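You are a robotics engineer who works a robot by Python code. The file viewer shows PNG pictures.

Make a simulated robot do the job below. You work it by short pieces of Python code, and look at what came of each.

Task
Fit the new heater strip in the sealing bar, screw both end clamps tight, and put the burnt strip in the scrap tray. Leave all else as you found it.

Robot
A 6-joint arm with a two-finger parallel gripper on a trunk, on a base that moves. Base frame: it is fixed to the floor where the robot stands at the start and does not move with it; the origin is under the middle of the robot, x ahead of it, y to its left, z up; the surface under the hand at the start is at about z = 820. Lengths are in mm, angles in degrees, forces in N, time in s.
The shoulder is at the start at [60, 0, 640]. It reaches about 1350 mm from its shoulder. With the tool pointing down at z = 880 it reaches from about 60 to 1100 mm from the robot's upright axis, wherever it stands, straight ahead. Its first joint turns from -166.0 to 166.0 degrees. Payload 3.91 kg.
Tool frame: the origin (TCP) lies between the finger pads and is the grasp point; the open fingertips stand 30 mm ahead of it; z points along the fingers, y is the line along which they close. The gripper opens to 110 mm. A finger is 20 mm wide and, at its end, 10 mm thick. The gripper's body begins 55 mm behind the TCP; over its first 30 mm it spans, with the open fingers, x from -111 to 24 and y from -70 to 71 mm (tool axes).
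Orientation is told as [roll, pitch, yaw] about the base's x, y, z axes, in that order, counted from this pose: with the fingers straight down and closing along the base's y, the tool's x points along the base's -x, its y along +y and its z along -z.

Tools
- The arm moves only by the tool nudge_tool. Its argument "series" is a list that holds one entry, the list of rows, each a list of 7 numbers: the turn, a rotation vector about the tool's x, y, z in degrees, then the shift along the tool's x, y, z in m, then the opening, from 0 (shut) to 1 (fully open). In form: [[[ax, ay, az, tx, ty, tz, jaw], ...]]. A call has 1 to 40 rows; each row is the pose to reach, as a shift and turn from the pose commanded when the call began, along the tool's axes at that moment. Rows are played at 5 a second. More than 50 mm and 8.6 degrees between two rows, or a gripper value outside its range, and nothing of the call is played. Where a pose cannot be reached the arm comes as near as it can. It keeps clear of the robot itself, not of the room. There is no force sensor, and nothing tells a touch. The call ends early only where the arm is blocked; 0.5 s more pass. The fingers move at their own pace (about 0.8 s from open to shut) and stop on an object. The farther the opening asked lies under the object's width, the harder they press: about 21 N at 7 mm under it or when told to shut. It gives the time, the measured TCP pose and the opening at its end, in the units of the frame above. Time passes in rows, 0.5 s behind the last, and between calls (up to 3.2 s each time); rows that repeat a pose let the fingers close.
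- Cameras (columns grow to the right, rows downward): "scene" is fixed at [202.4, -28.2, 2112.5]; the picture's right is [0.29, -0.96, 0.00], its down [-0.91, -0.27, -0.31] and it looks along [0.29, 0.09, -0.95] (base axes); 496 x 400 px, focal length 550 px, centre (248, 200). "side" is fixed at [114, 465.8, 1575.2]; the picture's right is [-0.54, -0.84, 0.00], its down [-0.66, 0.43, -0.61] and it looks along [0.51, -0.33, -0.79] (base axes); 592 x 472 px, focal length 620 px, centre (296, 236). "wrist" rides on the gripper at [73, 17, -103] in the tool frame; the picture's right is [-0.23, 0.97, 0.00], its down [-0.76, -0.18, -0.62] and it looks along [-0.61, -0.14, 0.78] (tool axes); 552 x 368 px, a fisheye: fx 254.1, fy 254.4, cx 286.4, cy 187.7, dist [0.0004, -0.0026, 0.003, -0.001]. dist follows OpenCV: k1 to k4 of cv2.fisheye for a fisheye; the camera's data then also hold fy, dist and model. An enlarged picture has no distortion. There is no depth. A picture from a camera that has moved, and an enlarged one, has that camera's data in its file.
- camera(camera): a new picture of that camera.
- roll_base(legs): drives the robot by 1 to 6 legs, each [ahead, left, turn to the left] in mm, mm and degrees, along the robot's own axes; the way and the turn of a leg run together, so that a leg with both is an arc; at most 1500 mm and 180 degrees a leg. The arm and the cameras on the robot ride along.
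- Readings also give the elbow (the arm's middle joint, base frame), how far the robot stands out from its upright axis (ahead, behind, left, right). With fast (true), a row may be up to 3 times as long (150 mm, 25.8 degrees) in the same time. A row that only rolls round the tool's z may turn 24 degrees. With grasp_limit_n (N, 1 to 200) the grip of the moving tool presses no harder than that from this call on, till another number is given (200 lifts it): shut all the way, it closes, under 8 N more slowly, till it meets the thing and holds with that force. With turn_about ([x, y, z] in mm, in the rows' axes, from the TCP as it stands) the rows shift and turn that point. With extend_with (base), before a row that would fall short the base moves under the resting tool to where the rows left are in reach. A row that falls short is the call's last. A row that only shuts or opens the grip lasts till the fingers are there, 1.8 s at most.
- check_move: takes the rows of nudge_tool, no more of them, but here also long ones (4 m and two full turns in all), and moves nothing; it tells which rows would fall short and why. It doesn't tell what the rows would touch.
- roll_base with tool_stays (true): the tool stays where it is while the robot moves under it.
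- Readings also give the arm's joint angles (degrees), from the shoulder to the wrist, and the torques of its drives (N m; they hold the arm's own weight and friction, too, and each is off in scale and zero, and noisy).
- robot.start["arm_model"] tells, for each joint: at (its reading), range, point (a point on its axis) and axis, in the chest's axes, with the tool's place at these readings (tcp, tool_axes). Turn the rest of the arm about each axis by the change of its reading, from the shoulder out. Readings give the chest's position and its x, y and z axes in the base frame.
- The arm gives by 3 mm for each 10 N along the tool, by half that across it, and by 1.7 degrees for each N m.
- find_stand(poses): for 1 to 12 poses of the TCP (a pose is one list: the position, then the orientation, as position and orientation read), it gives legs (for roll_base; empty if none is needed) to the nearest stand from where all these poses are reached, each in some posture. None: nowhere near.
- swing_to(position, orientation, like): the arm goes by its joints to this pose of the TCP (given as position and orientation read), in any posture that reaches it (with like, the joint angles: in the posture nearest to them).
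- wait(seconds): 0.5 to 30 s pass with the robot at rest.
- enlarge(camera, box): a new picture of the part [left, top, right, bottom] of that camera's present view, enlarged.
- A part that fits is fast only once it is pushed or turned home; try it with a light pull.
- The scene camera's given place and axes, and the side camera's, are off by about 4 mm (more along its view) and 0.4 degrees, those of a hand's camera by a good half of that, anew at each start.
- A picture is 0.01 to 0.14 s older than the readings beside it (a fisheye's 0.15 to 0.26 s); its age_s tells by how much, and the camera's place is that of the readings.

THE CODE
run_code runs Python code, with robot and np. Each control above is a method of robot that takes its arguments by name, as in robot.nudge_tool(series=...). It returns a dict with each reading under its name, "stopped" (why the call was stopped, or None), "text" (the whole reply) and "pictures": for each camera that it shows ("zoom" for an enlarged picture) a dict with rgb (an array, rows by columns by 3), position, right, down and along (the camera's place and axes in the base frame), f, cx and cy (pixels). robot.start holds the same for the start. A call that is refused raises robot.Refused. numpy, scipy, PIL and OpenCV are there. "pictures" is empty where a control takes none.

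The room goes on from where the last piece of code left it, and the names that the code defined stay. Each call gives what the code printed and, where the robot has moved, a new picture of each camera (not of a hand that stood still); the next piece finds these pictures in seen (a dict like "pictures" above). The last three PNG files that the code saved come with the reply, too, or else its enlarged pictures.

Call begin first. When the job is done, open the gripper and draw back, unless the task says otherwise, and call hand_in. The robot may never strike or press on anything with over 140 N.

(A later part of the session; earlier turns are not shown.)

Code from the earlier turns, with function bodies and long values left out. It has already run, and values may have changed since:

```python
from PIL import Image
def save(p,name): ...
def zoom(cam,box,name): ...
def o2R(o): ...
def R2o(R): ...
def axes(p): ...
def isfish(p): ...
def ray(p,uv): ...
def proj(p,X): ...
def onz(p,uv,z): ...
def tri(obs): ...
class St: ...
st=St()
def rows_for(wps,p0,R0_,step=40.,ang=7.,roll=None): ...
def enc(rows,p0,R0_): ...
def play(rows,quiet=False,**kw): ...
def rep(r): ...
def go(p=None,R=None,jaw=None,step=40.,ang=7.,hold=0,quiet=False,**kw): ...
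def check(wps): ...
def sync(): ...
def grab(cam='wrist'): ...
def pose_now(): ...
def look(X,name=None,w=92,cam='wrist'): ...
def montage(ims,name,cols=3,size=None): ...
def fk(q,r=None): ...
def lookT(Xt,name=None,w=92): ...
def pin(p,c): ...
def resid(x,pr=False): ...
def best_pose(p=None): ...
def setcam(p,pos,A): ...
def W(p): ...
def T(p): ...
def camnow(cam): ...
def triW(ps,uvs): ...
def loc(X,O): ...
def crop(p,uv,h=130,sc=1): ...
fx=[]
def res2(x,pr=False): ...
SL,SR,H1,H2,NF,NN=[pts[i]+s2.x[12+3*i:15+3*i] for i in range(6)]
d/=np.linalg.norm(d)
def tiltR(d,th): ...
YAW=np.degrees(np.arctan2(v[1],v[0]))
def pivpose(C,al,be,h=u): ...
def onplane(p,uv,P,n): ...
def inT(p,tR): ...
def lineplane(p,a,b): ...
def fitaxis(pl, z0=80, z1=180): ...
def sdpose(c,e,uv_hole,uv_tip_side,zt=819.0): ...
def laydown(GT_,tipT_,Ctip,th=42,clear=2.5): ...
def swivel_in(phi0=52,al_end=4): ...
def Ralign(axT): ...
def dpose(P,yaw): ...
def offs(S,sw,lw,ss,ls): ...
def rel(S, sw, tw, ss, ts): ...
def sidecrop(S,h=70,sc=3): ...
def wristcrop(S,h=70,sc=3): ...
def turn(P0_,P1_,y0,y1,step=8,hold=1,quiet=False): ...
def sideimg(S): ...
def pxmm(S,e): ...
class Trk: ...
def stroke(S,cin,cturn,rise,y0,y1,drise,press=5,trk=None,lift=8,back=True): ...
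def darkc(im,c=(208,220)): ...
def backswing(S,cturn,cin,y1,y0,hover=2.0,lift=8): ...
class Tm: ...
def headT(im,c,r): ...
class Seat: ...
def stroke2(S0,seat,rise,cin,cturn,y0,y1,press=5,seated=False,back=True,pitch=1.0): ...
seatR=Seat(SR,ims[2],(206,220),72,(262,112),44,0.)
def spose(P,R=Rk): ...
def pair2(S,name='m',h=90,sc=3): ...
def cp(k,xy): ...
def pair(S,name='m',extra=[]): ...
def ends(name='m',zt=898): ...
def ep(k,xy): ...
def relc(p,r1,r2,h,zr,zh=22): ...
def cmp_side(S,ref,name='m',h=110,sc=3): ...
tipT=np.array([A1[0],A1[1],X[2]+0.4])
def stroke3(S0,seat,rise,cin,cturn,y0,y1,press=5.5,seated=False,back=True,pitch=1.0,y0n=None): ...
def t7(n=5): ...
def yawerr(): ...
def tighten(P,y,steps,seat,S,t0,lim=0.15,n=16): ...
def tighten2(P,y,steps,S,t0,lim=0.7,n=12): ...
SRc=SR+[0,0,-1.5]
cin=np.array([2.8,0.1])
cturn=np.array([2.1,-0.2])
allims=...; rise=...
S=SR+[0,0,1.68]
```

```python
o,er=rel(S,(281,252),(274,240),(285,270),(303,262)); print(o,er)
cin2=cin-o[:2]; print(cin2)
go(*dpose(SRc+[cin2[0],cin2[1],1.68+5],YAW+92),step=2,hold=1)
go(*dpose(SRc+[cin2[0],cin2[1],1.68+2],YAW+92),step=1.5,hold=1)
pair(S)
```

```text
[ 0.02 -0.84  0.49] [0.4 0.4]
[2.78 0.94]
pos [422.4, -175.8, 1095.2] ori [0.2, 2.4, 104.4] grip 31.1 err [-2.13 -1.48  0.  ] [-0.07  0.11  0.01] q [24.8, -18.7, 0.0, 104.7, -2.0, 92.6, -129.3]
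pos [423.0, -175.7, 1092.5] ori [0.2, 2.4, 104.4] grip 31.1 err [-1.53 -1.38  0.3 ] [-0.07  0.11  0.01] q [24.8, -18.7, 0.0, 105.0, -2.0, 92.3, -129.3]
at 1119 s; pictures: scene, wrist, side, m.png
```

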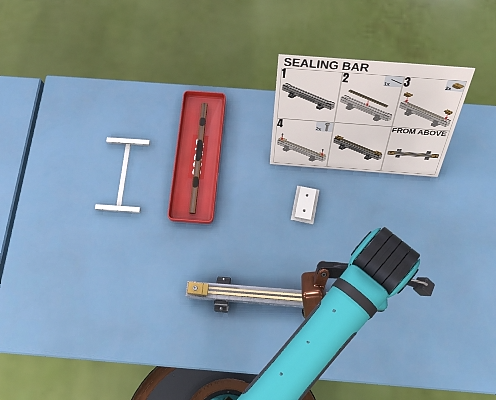

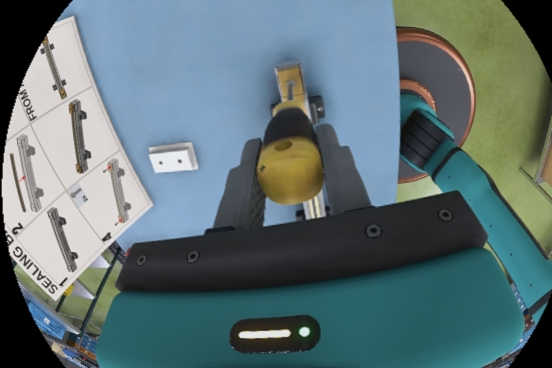

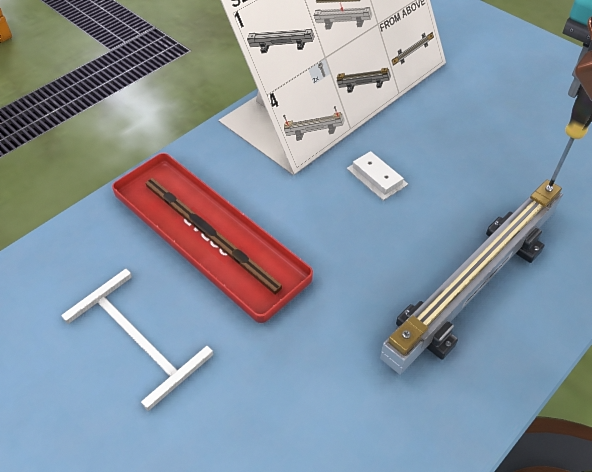

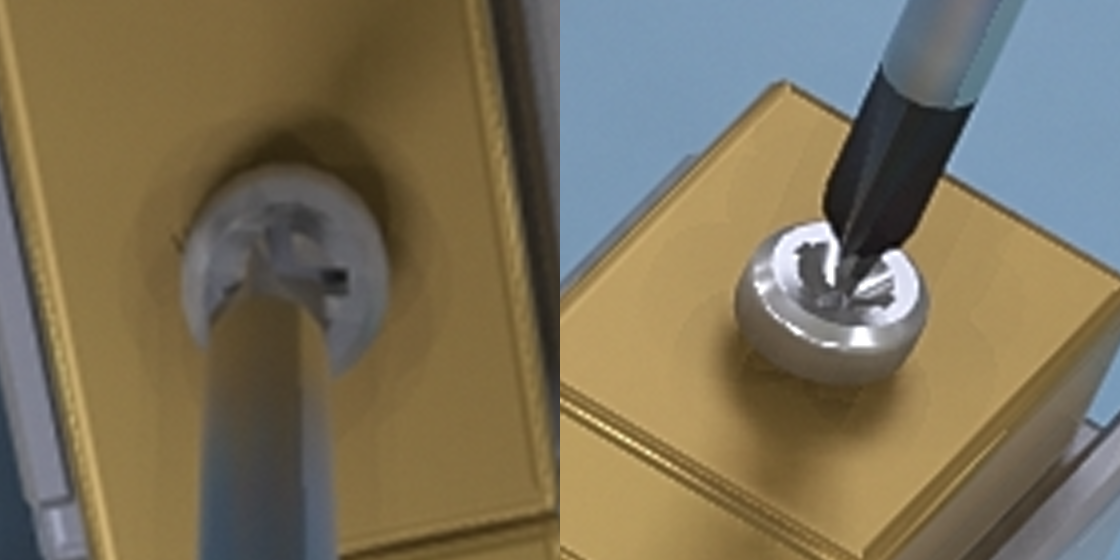

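```python
o,er=rel(S,(286,270),(258,256),(285,270),(287,258)); print(o,er)
cin3=cin2-o[:2]; print(cin3)
go(*dpose(SRc+[cin3[0],cin3[1],1.68+5],YAW+92),step=2,hold=1)
go(*dpose(SRc+[cin3[0],cin3[1],1.68+2.5],YAW+92),step=1.5,hold=1)
pair(S)
```

```text
[ 1.07 -0.8  -0.07] [0.42 0.42]
[1.71 1.73]
pos [420.9, -175.1, 1096.6] ori [0.2, 2.4, 104.4] grip 31.1 err [-2.56 -1.58  1.4 ] [-0.07  0.11  0.01] q [24.9, -18.8, 0.0, 104.7, -2.0, 92.6, -129.3]
pos [421.6, -173.3, 1092.5] ori [0.2, 2.4, 104.4] grip 31.1 err [-1.86  0.22 -0.2 ] [-0.07  0.11  0.01] q [24.8, -18.8, 0.0, 105.0, -2.0, 92.4, -129.3]
at 1121 s; pictures: scene, wrist, side, m.png
```

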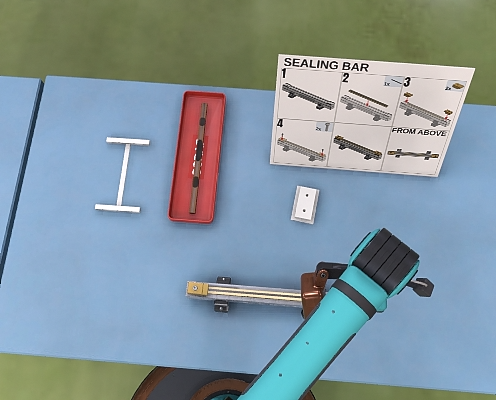

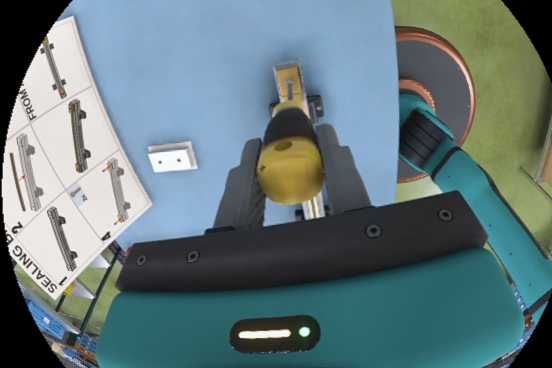

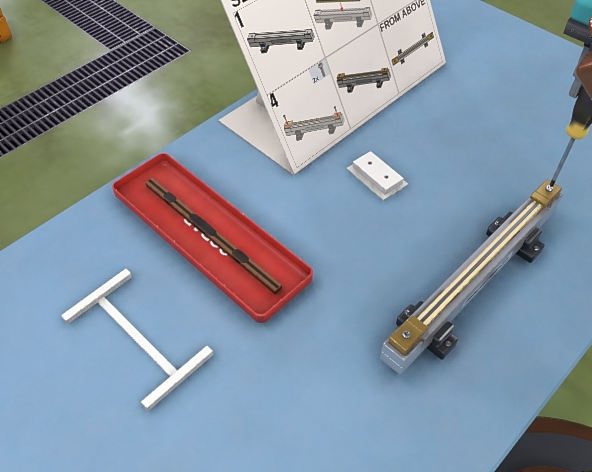

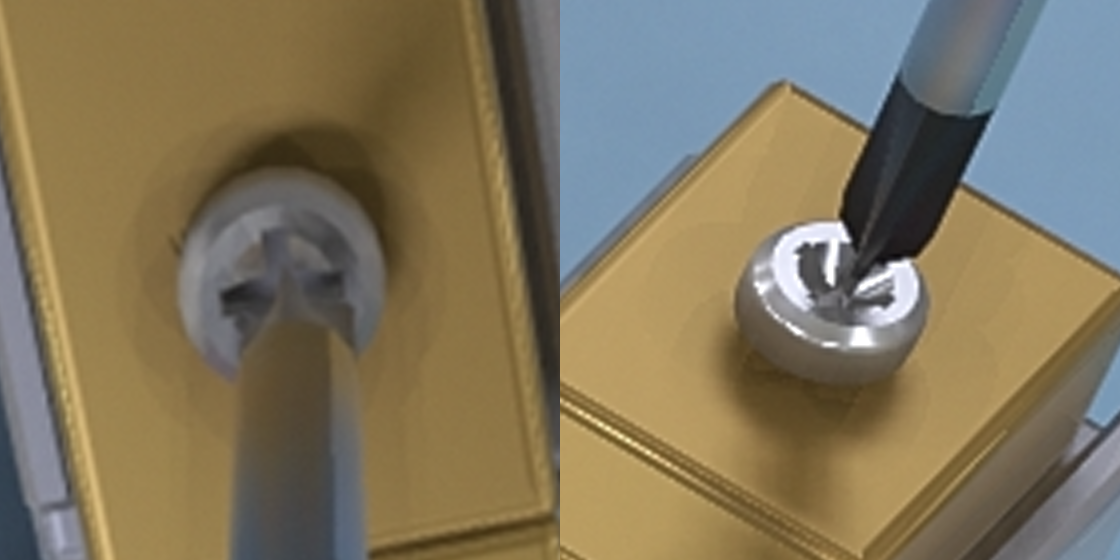

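```python
o,er=rel(S,(283,274),(289,282),(285,270),(300,267)); print(o,er)
cin4=cin3-0.5*o[:2]
go(*dpose(SRc+[cin4[0],cin4[1],1.68-5],YAW+92),step=1.5,hold=1)
i1=seatR(); print(cin4,i1['d'],i1['rise'],i1['q'])
pair(S)
```

```text
[-0.54  0.06  0.98] [0.25 0.25]
pos [422.7, -174.1, 1087.2] ori [0.3, 2.6, 104.5] grip 31.1 err [-1.03 -0.55  2.  ] [-0.28  0.15  0.11] q [24.6, -18.9, 0.0, 105.5, -2.2, 91.8, -129.0]
[1.98 1.7 ] [-2  5] 1.69 (0.99, 0.92)
at 1122 s; pictures: scene, wrist, side, m.png
```

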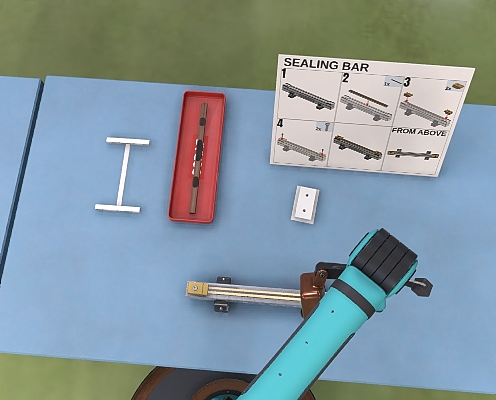

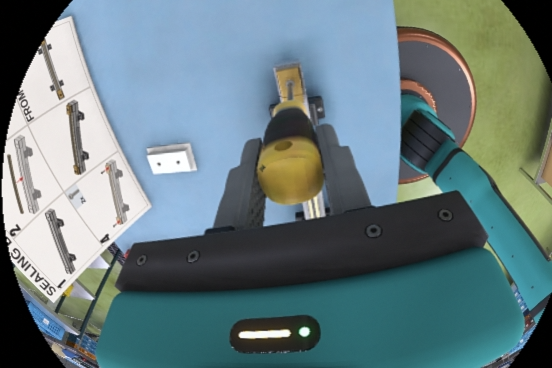

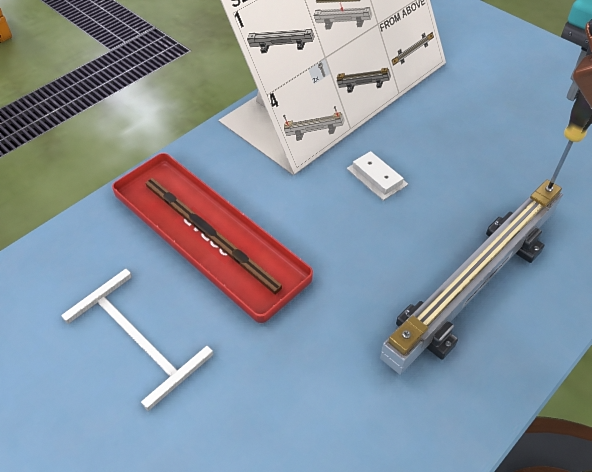

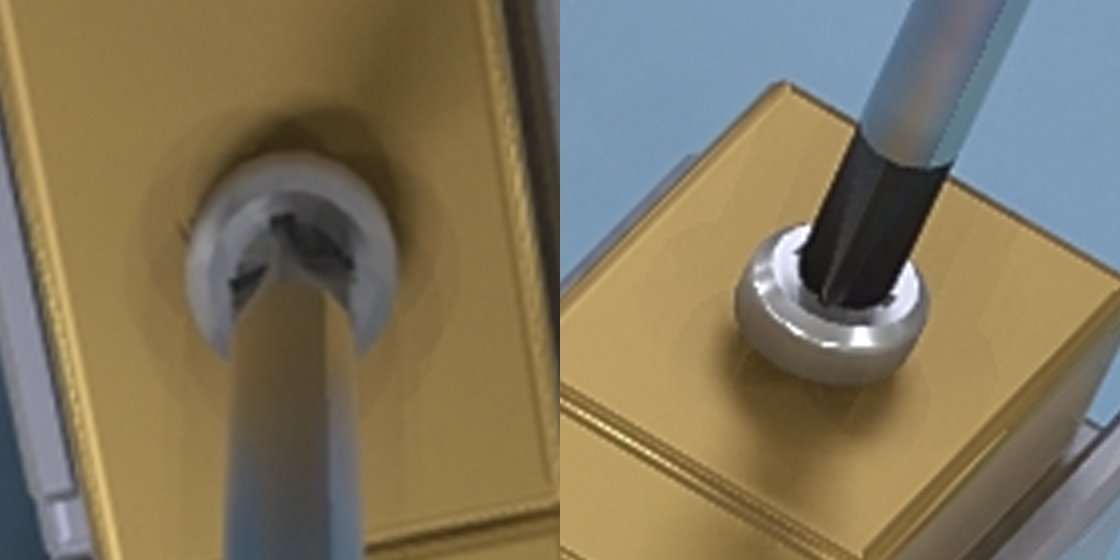

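```python
cin=np.array([2.2,1.1]); cturn=np.array([2.1,0.0]); rise=1.69
ok,ims,r2=stroke3(SRc,seatR,rise,cin,cturn,YAW+92,YAW-180,seated=True)
print(ok,r2); rise=r2; S=SR+[0,0,rise]
pair(S)
```

```text
seat [-2  5] 1.69 | end [2 2] 0.82 (0.99, 0.99) t7 0.17 t4 -20.02 | hover [ 26 -50] 0.97 (0.99, 0.84)
True 0.97
at 1140 s; pictures: scene, wrist, side, m.png
```

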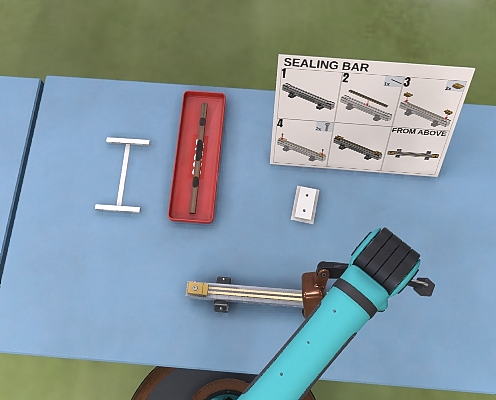

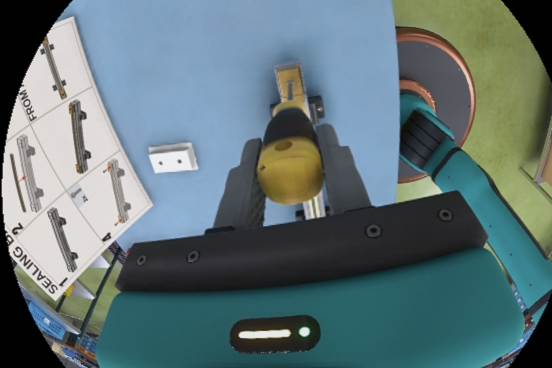

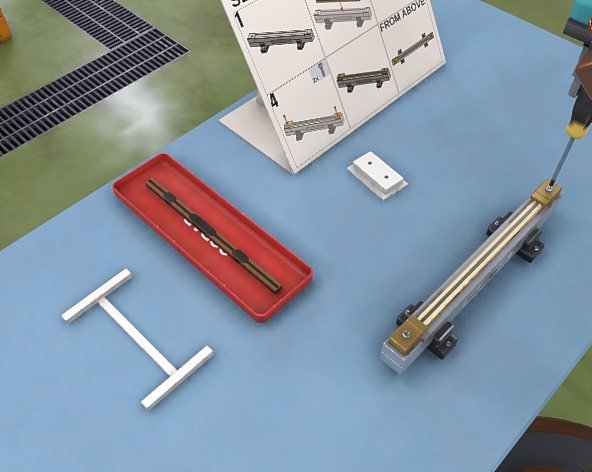

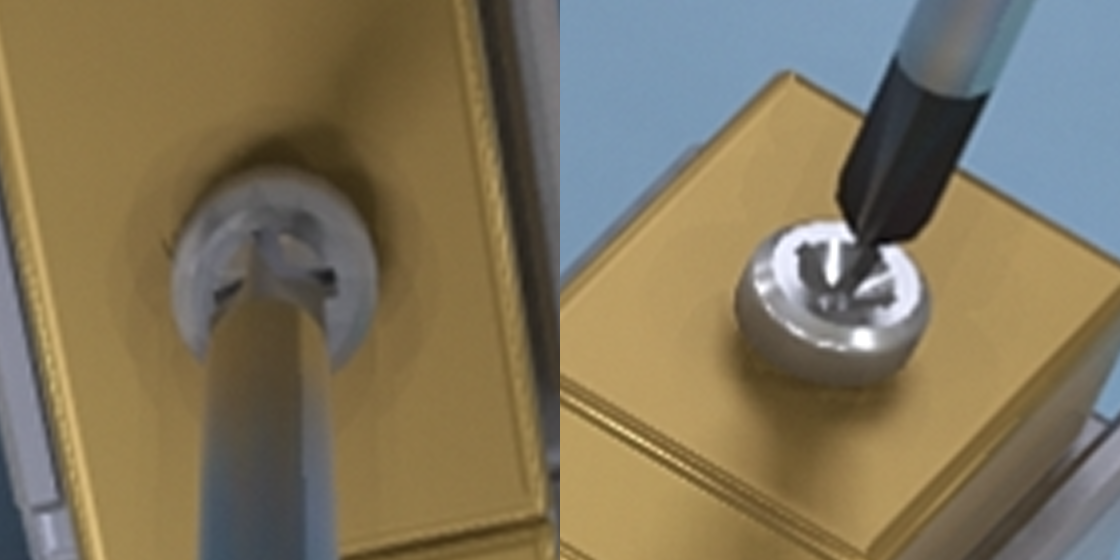

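```python
o,er=rel(S,(275,270),(258,255),(285,270),(298,250)); print(o,er)
c5=cin-o[:2]*0.8; print(c5)
go(*dpose(SRc+[c5[0],c5[1],rise+2],YAW+92),step=1.5,hold=1,quiet=True)
ok,ims,r2=stroke3(SRc,seatR,rise,c5,cturn,YAW+92,YAW-180)
print(ok,r2); rise=r2; S=SR+[0,0,rise]
pair(S)
```

```text
[ 0.63 -1.01  0.83] [0.31 0.31]
[1.7  1.91]
seat [0 3] 0.97 | end [1 1] 0.14 (0.99, 0.97) t7 0.21 t4 -21.36 | hover [ 20 -29] 0.14 (0.99, 0.84)
True 0.14
at 1160 s; pictures: scene, wrist, side, m.png
```

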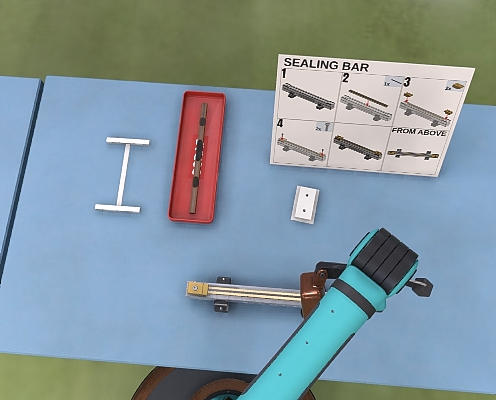

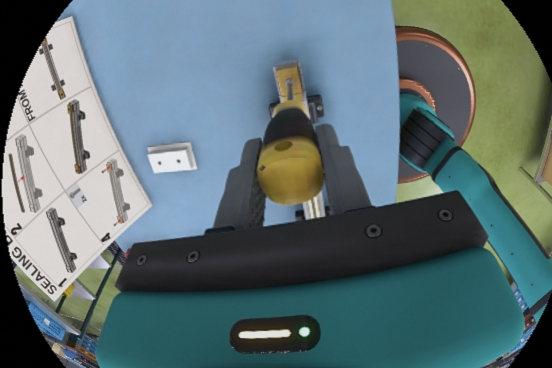

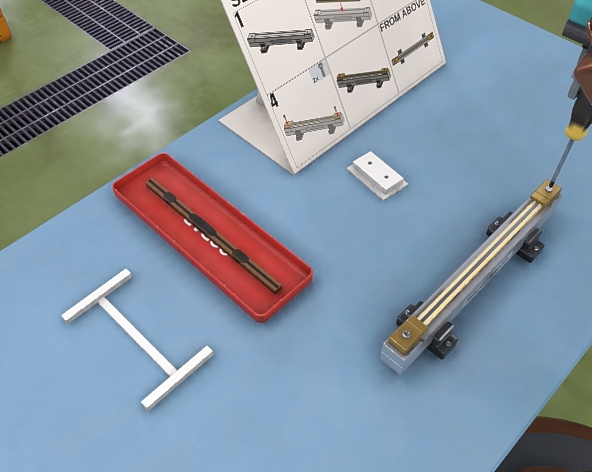

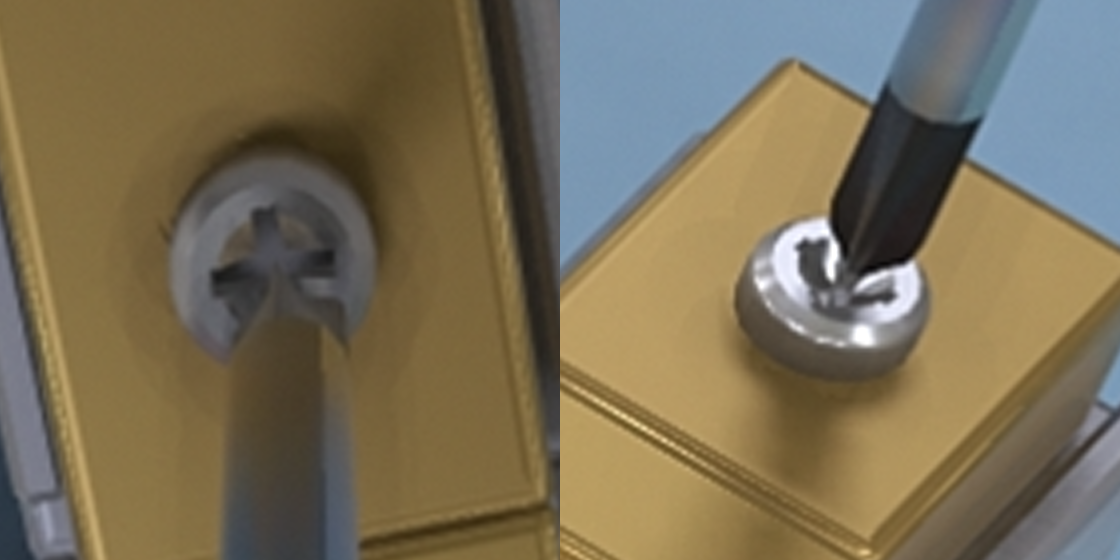

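```python
o,er=rel(S,(274,257),(280,280),(285,267),(293,277)); print(o,er)
c6=c5-o[:2]*0.7; print(c6)
go(*dpose(SRc+[c6[0],c6[1],rise+2.5],YAW+92),step=1.5,hold=1,quiet=True)
go(*dpose(SRc+[c6[0],c6[1],rise-5],YAW+92),step=1.5,hold=1,quiet=True)
i1=seatR(); print(i1['d'],i1['rise'],i1['q'])
if abs(i1['d'][0])<=10 and i1['d'][1]>=-7:
    P=SRc+[2.1,0.4,0.2-6.2]; y=YAW+92
    turn(P,P,y,y-20,step=5,quiet=True); y-=20
    t0=t7(12)[0]; print('t0',t0,yawerr())
    y,ims=tighten2(P,y,[35,35,30,30],SR,t0,lim=0.45,n=10)
    montage([i[0] for i in ims]+[i[1] for i in ims],'m',cols=len(ims))
    i1=seatR(); print(i1['d'],i1['rise'],i1['q'])
else: pair(S)
```

```text
[-0.7   0.84  0.53] [0.4 0.4]
[2.19 1.33]
[1 2] 0.14 (0.99, 0.94)
t0 0.179 0.22
35 t7 first 0.22 avg (0.199, -19.7) yawerr 0.11 grip 31.1 lag 3.1
70 t7 first 0.21 avg (0.23, -18.7) yawerr 0.31 grip 31.1 lag 3.3
100 t7 first 0.32 avg (0.246, -20.2) yawerr 0.53 grip 31.1 lag 4.8
130 t7 first 0.45 avg (0.299, -21.9) yawerr 0.83 grip 31.1 lag 3.6
[95 27] 0.0 (1.0, 0.77)
at 1198 s; pictures: scene, wrist, side, m.png
```

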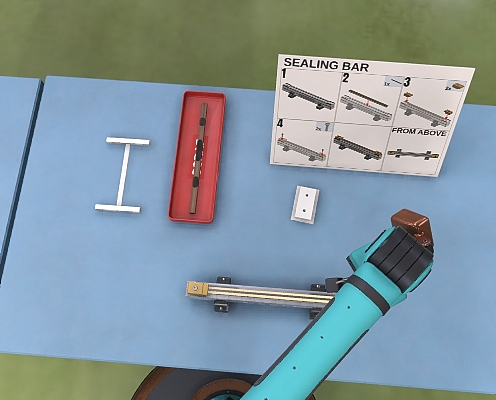

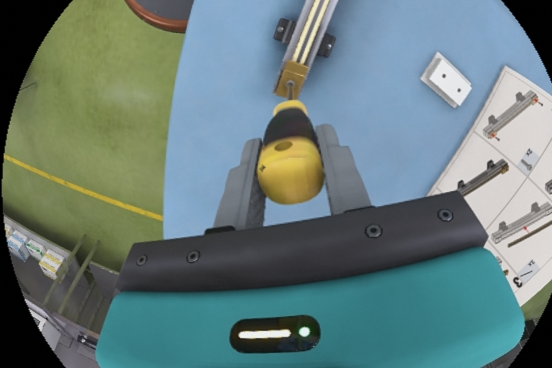

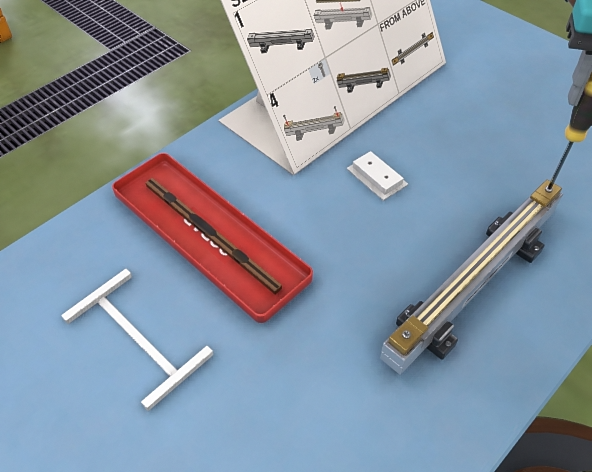

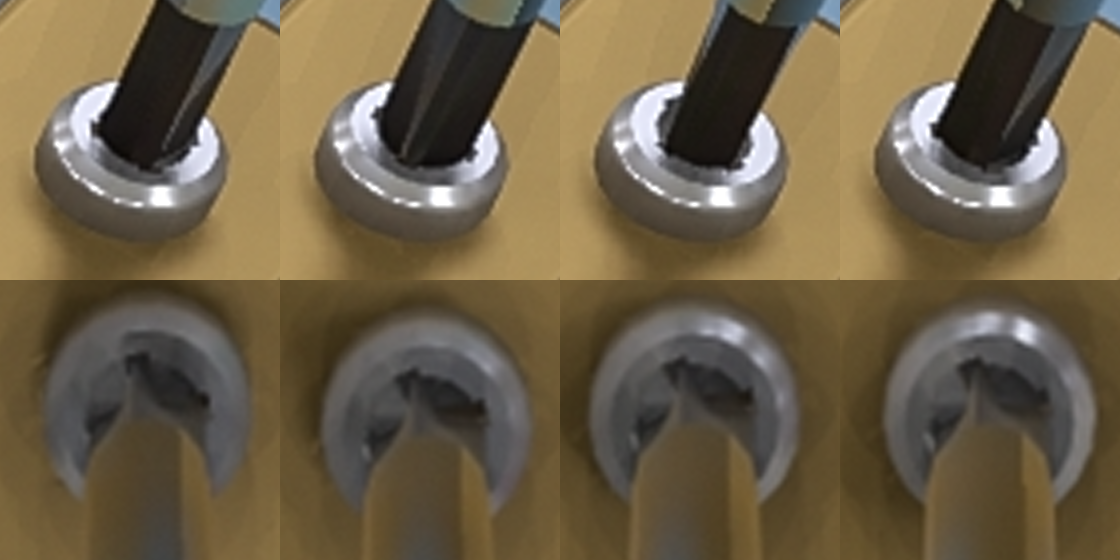

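```python
P=SRc+[2.1,0.4,-6.5]
y,ims=tighten2(P,y,[25,20,18,15,12],SR,t0,lim=0.45,n=12)
print(y,YAW+92-y)
montage([i[0] for i in ims]+[i[1] for i in ims],'m',cols=len(ims))
```

```text
25 t7 first 0.5 avg (0.333, -18.9) yawerr 0.83 grip 31.1 lag 4.9
45 t7 first 0.63 avg (0.455, -20.5) yawerr 1.14 grip 31.1 lag 4.9
63 t7 first 0.71 avg (0.413, -18.6) yawerr 0.82 grip 31.1 lag 4.0
78 t7 first 0.76 avg (0.555, -18.4) yawerr 1.33 grip 31.1 lag 5.2
90 t7 first 0.87 avg (0.609, -19.7) yawerr 1.23 grip 31.1 lag 3.3
-135.61939930975763 240.0
at 1235 s; pictures: scene, wrist, side, m.png
```

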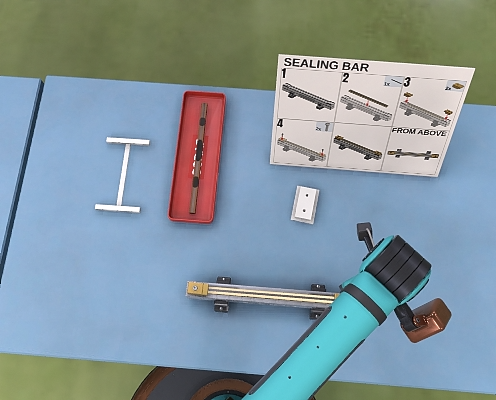

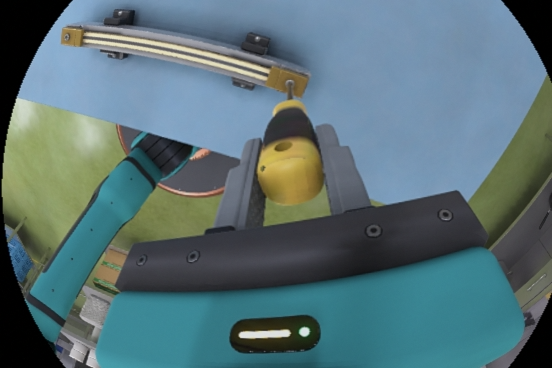

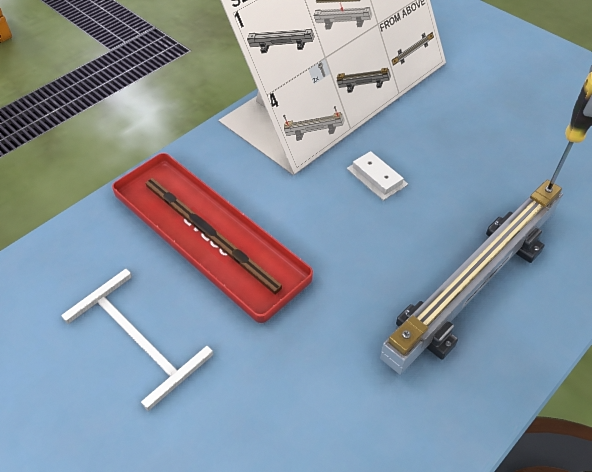

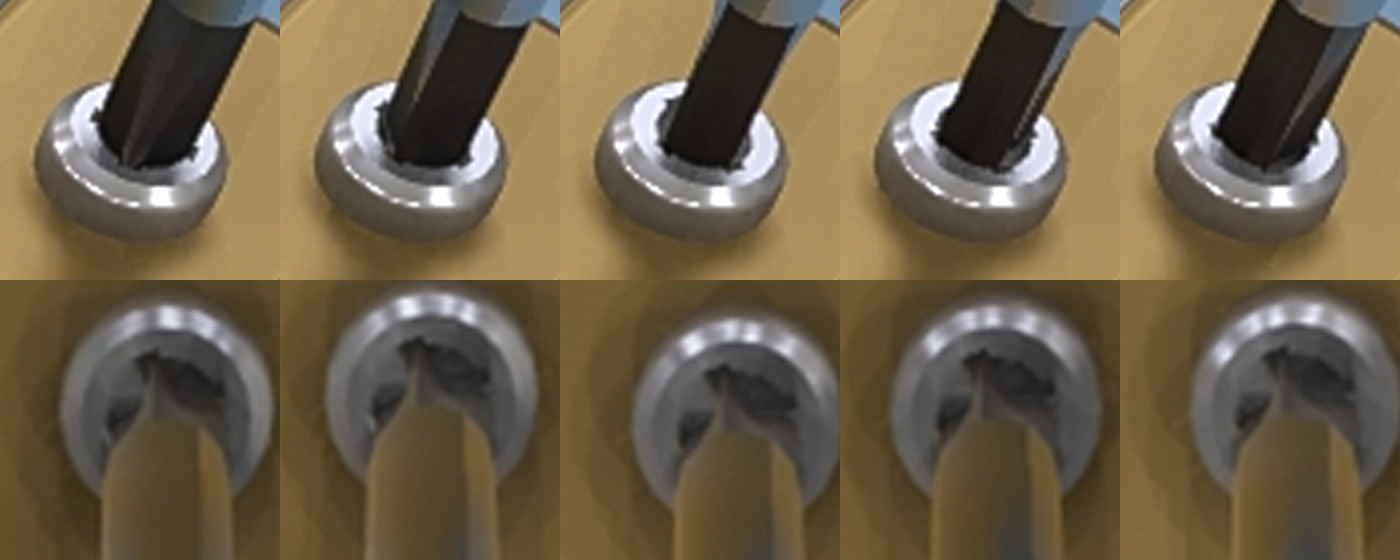

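```python
y,ims=tighten2(P,y,[8,7,6,5],SR,t0,lim=0.55,n=12)
print(y,YAW+92-y, seatR()['rise'])
montage([i[0] for i in ims]+[i[1] for i in ims],'m',cols=len(ims))
```

```text
8 t7 first 0.87 avg (0.594, -19.9) yawerr 1.43 grip 31.4 lag 4.1
15 t7 first 0.86 avg (0.642, -19.9) yawerr 1.44 grip 31.4 lag 4.1
21 t7 first 0.89 avg (0.648, -20.0) yawerr 1.53 grip 31.4 lag 3.5
26 t7 first 0.92 avg (0.693, -19.9) yawerr 1.42 grip 31.4 lag 4.3
-161.61939930975763 266.0 0.0
at 1262 s; pictures: scene, wrist, side, m.png
```

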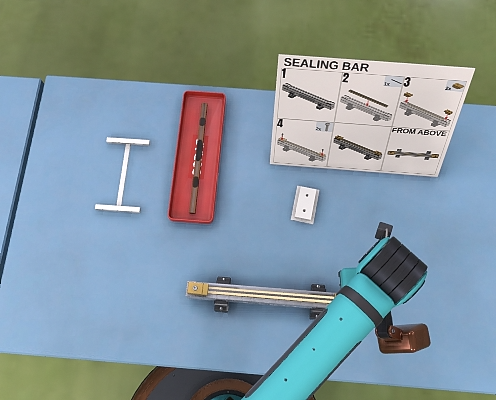

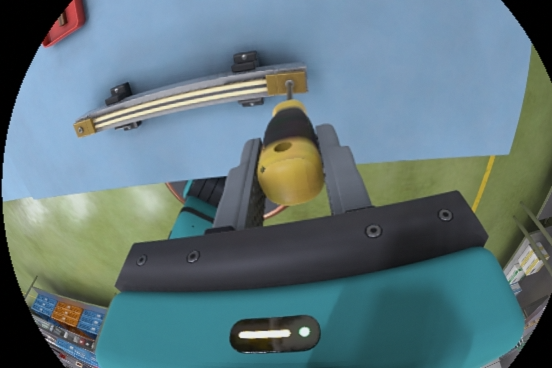

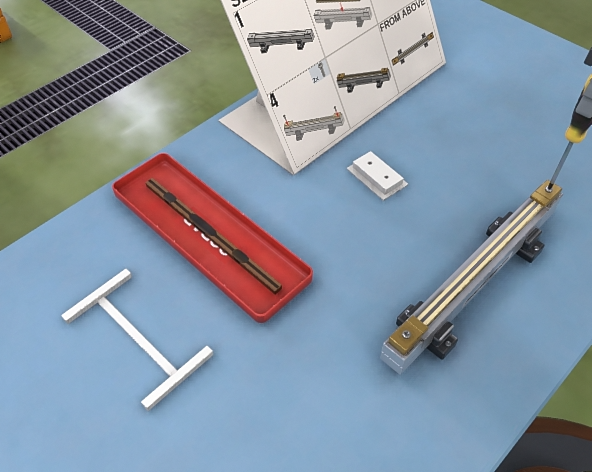

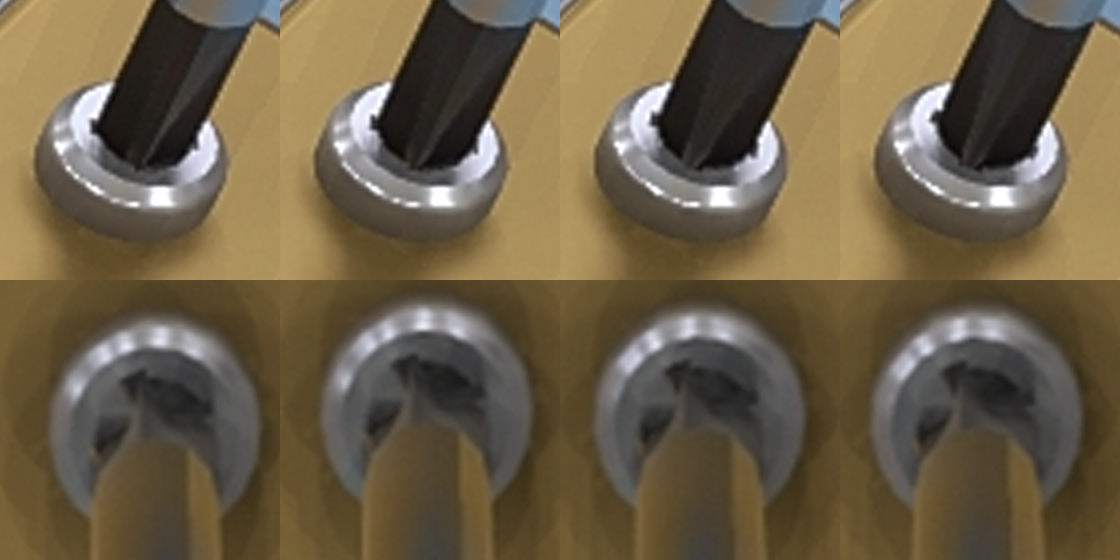

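```python
turn(P,P,y,y+2.0,step=1,quiet=True); y+=2.0
print(t7(4),yawerr())
go(*dpose(P+[0,0,18],y),step=1.5,hold=1)
go(*dpose(P+[0,0,60],y),step=10,hold=1)
a=cmp_side(SR,fx[1][0],name=None); b=cmp_side(SL,fx[0][0],name=None)
montage([a[0],a[1],b[0],b[1]],'m',cols=2,size=560)
```

```text
(0.198, -19.8) -0.17
pos [420.8, -178.1, 1100.0] ori [0.0, 2.0, -159.7] grip 31.4 err [-1.48 -0.73 -0.02] [-0.05  0.37 -0.08] q [27.2, -18.6, 0.0, 104.1, 1.5, 93.1, 132.7]
pos [422.1, -177.5, 1142.1] ori [0.0, 2.0, -159.7] grip 31.4 err [-0.18 -0.13  0.08] [-0.05  0.37 -0.08] q [27.1, -17.8, 0.0, 98.9, 1.5, 97.4, 132.9]
at 1268 s; pictures: scene, wrist, side, m.png
```

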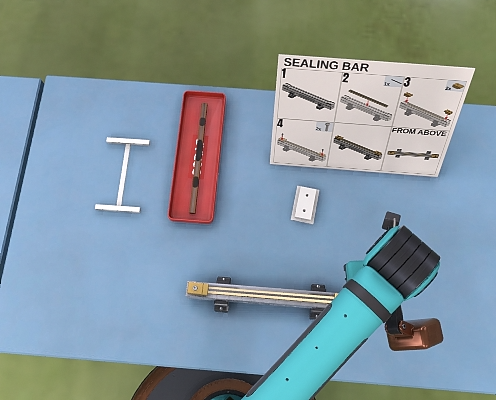

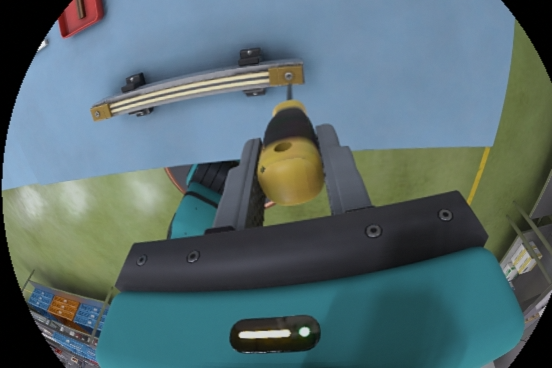

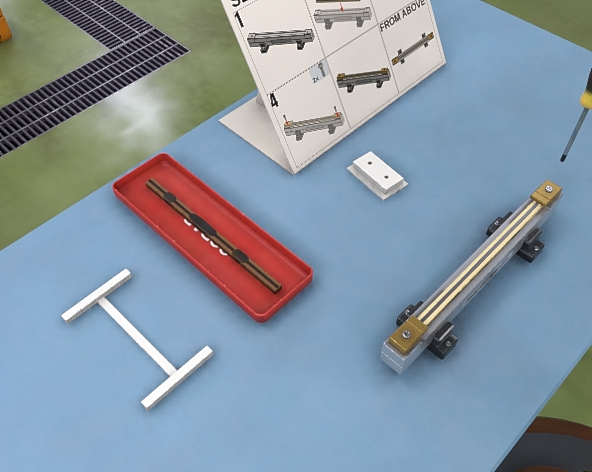

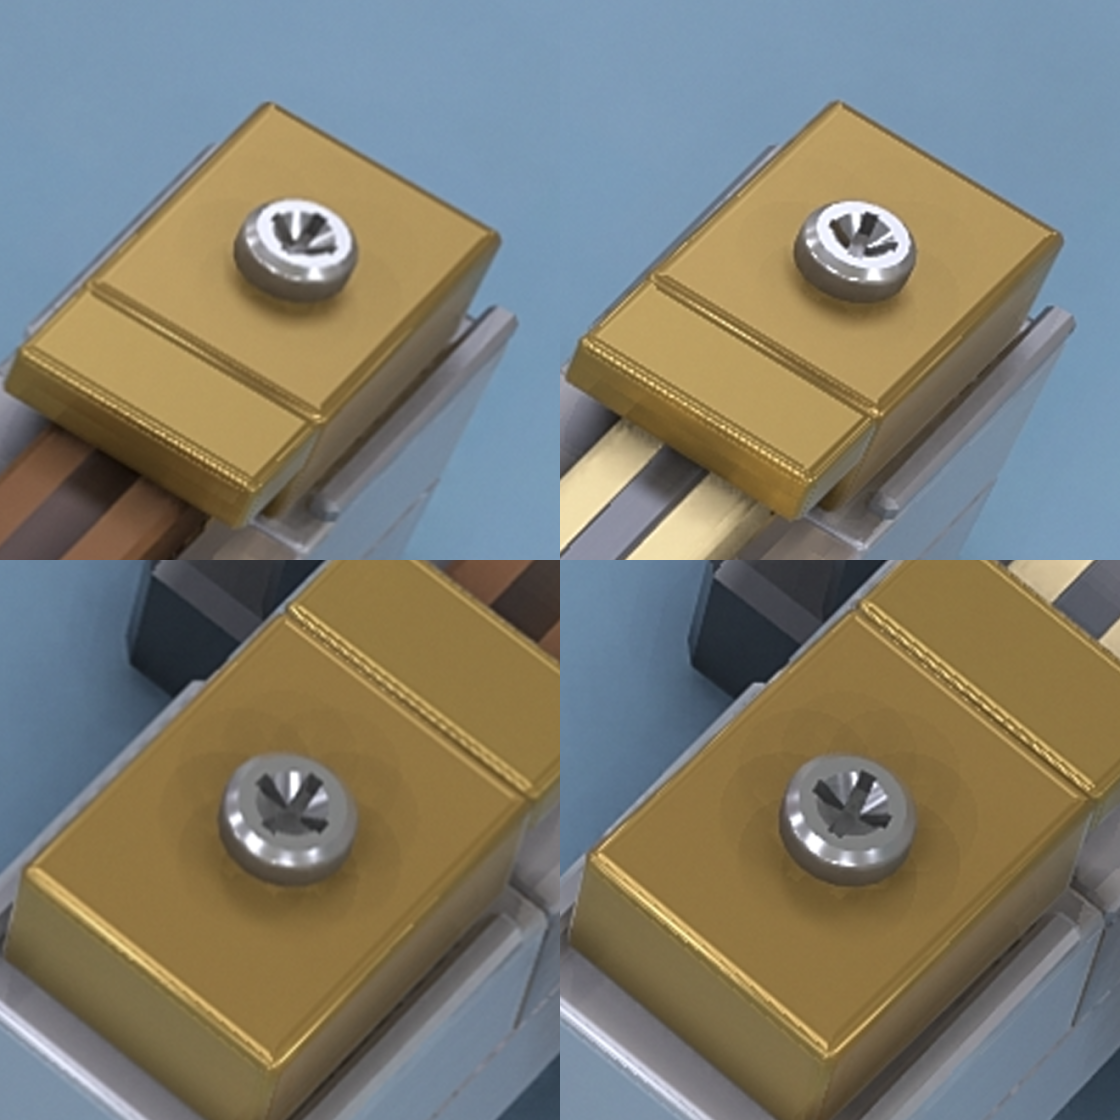

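```python
Rv=tiltR(d,90); print(d, Rv, R2o(Rv) if 'R2o' in globals() else '')
Ct=np.array([546.2,-155.2,822])+15*d
pose,el0,el1=laydown(np.array([1,0,20.]),tipT,Ct,th=50,clear=1.5)
print(el0,el1,pose(el0,90)[0],pose(el0,0)[0],pose(el1)[0])
Image.fromarray(np.asarray(robot.start['pictures']['scene']['rgb']).astype(np.uint8)).resize((992,800)).save('start_scene.png')
```

```text
[ 0.19 -0.98  0.  ] [[-0.19  0.98  0.  ]
 [ 0.98  0.19 -0.  ]
 [-0.    0.   -1.  ]] [  0.     0.   -79.07]
47.69224667648143 5 [ 524.87  -44.76 1054.75] [524.87 -44.76 964.75] [514.37   9.62 852.91]
at 1268 s; pictures: start_scene.png
```

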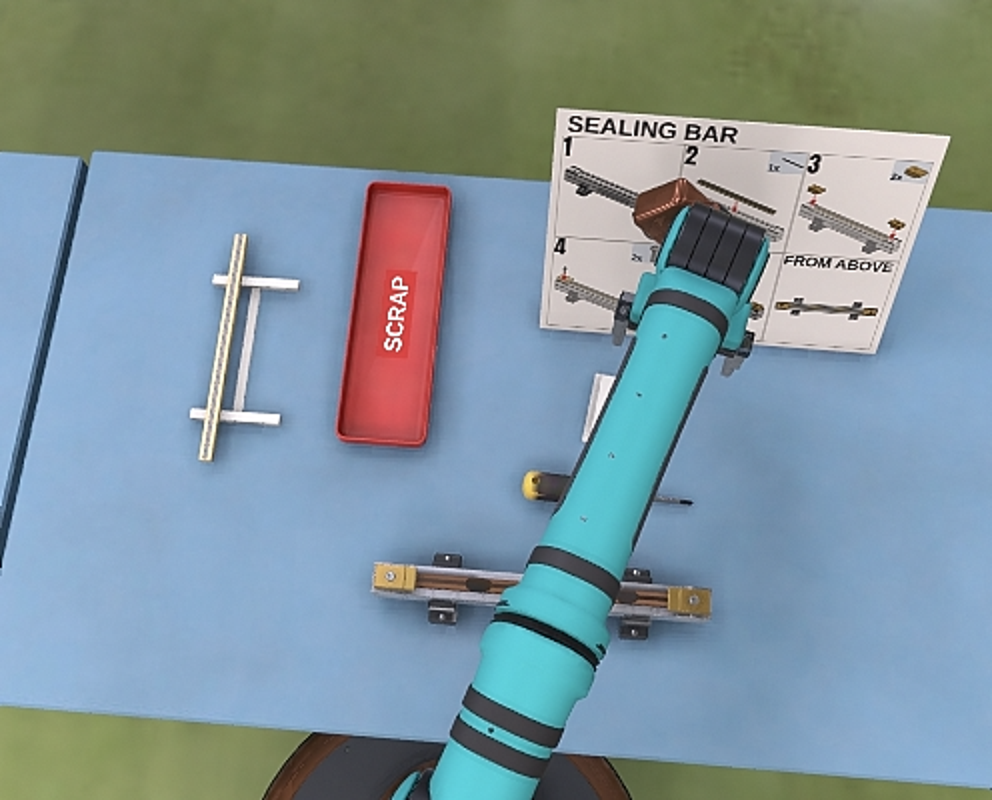

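```python
go([480,-110,1150],tiltR(d,90))
go(*pose(el0,90)); go(*pose(el0,8),step=20,hold=1)
e=look(Ct,w=140,cam='side',name='tip')
```

```text
pos [479.1, -111.9, 1149.5] ori [-0.1, 0.3, -79.2] grip 31.4 err [-0.9 -1.9 -0.5] [ 0.28  0.15 -0.13] q [15.0, -14.2, 0.0, 95.3, 0.1, 99.1, 64.3]
pos [524.0, -46.0, 1055.6] ori [0.1, -39.9, -79.2] grip 31.4 err [-0.87 -1.24  0.85] [ 0.11 -0.06 -0.07] q [-10.8, -14.6, 0.0, 110.5, -40.1, 85.2, 93.9]
pos [522.0, -45.4, 972.7] ori [0.1, -39.9, -79.2] grip 31.4 err [-2.87 -0.64 -0.05] [ 0.11 -0.06 -0.07] q [-10.8, -14.0, 0.0, 118.7, -40.9, 78.6, 99.7]
at 1275 s; pictures: scene, wrist, side, tip.png
```

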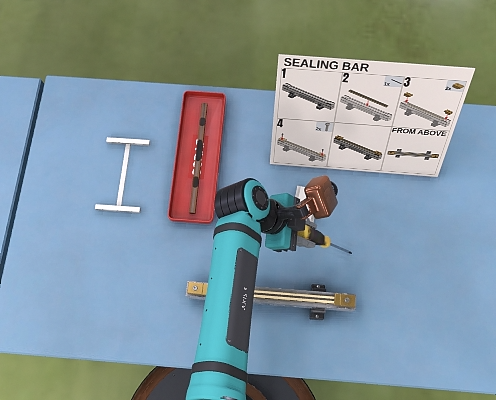

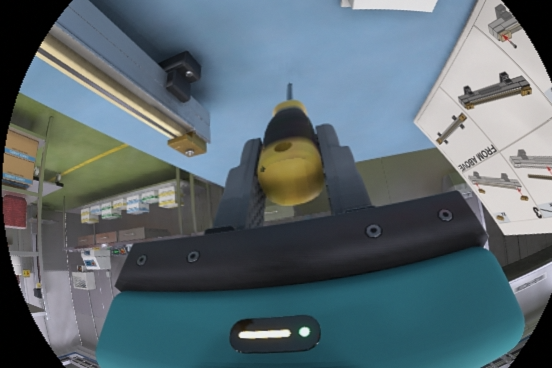

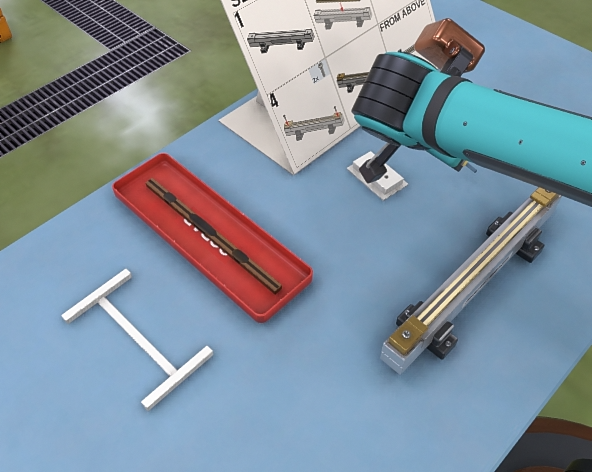

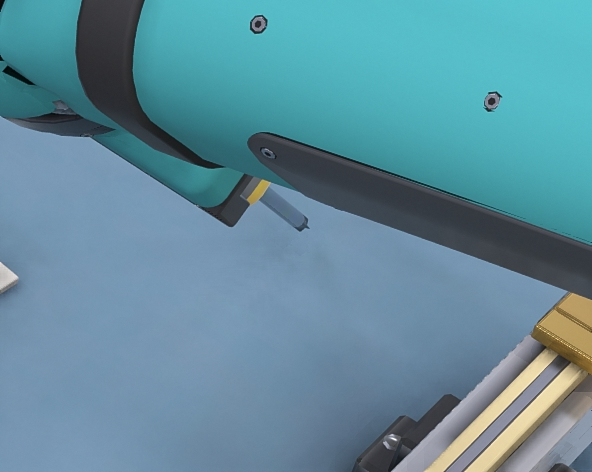

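```python
rows=[(*pose(el0,4),0),(*pose(el0,0),0)]+[(*pose(e_),0) for e_ in np.linspace(el0,el1+3,20)]
r=play(rows+[rows[-1]])
go(*pose(el1+0.3),step=3,hold=1)
print(st.last['joint torques'])
e=look(Ct-d*100+[0,0,10],w=140,cam='scene',name='tip')
```

```text
pos [513.3, 8.4, 862.8] ori [0.2, -40.7, -79.2] grip 31.2 err [-1.26 -0.23  0.98] [-0.66 -0.28 -0.  ] q [-18.1, -10.1, 0.0, 127.6, -42.3, 73.7, 113.8]
pos [512.9, 10.2, 855.6] ori [0.1, -40.7, -79.2] grip 31.2 err [-1.48  0.65  1.8 ] [-0.67 -0.21 -0.07] q [-18.3, -9.8, 0.0, 128.2, -42.5, 73.1, 114.5]
[-3.42, -14.83, 1.03, -21.65, 0.15, 0.3, 0.31]
at 1281 s; pictures: scene, wrist, side, tip.png
```

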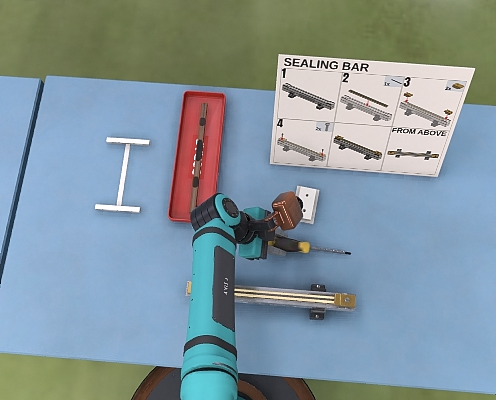

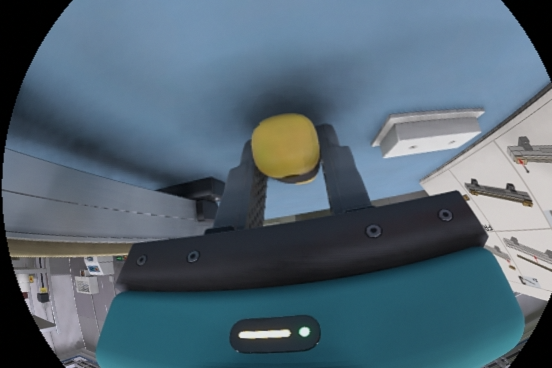

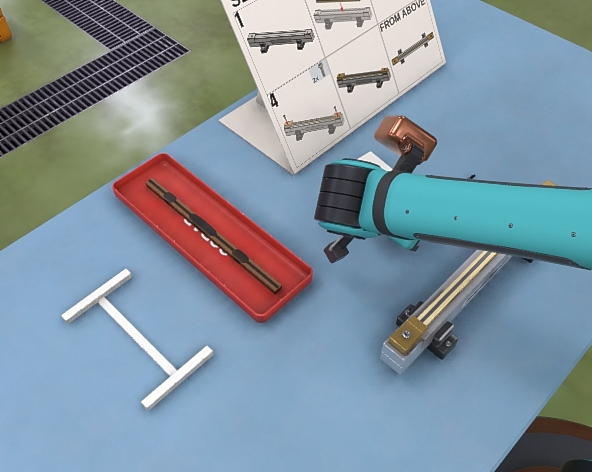

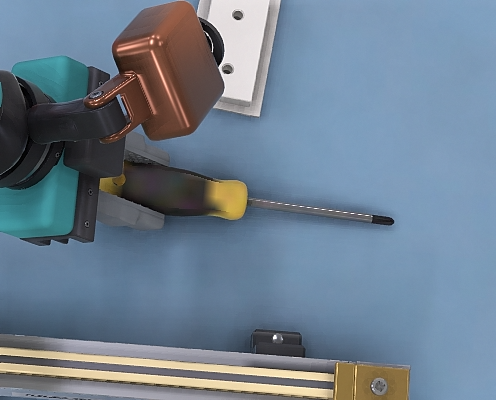

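```python
go(st.p+[0,0,-2.5],step=1.5,hold=1)
go(jaw=0.31,hold=4); go(jaw=0.36,hold=3); go(jaw=0.5,hold=2)
e=look(Ct-d*100+[0,0,10],w=140,cam='scene',name='tip')
```

```text
pos [512.2, 9.6, 852.6] ori [0.1, -40.6, -79.2] grip 31.2 err [-2.18  0.05  1.3 ] [-0.57 -0.19 -0.07] q [-18.3, -9.7, 0.0, 128.4, -42.5, 72.9, 114.7]
pos [512.5, 9.3, 852.5] ori [0.0, -40.1, -79.0] grip 34.1 err [-1.88 -0.25  1.2 ] [-0.1  -0.02  0.07] q [-18.1, -9.7, 0.0, 128.4, -42.0, 72.7, 114.3]
pos [512.4, 9.3, 852.4] ori [-0.1, -40.1, -78.9] grip 39.5 err [-1.98 -0.25  1.1 ] [-0.11  0.06  0.1 ] q [-18.1, -9.7, 0.0, 128.4, -42.0, 72.7, 114.3]
pos [512.3, 9.2, 852.4] ori [-0.2, -40.0, -78.9] grip 55.5 err [-2.08 -0.35  1.1 ] [-0.03  0.15  0.04] q [-18.0, -9.7, 0.0, 128.4, -42.0, 72.7, 114.3]
at 1285 s; pictures: scene, wrist, side, tip.png
```

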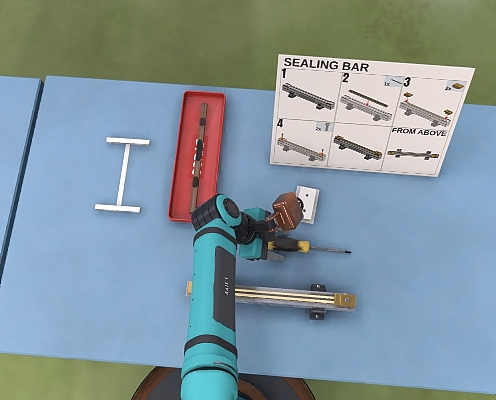

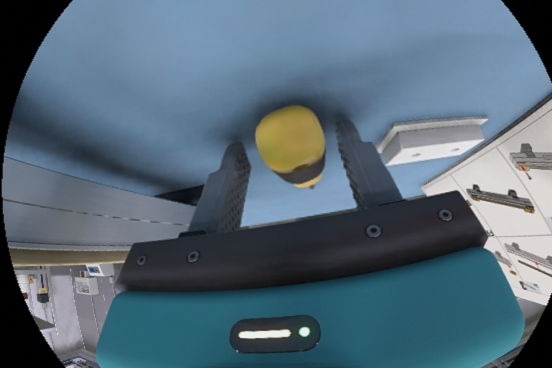

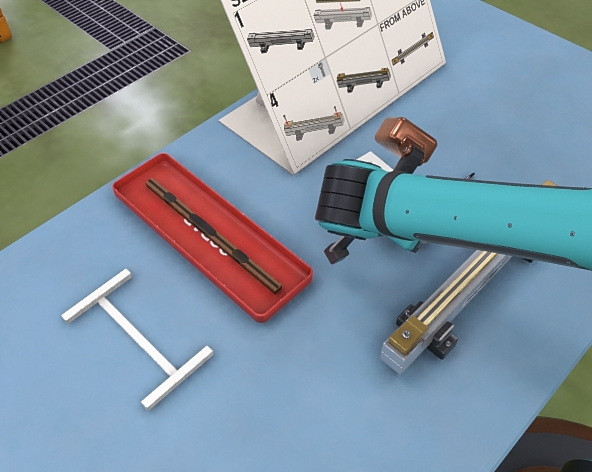

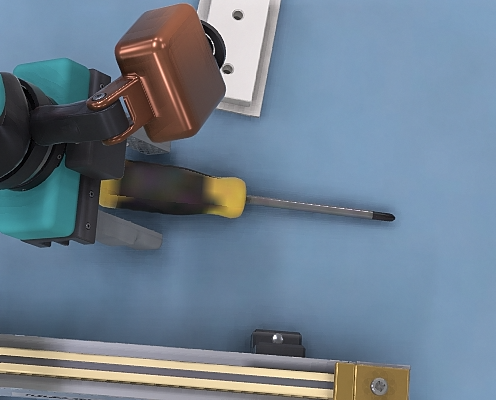

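```python
go(st.p-st.R[:,2]*30+[0,0,50],tiltR(d,60),step=20)
go([470,20,1080],tiltR(d,90),jaw=1.0,hold=2)
e=look(np.array([386,-13,890.]),w=300,cam='wrist',name='bar_w')
```

```text
pos [511.1, 29.2, 925.4] ori [0.0, -30.1, -79.0] grip 55.5 err [0.37 0.72 1.12] [-0.1  -0.02  0.07] q [-16.7, -12.8, 0.0, 120.8, -30.8, 77.3, 104.1]
pos [467.8, 18.6, 1081.2] ori [0.1, 0.2, -79.1] grip 110.1 err [-2.2 -1.4  1.2] [ 0.22 -0.06 -0.03] q [-2.8, -17.9, 0.0, 105.4, 0.1, 92.4, 81.9]
at 1288 s; pictures: scene, wrist, side, bar_w.png
```

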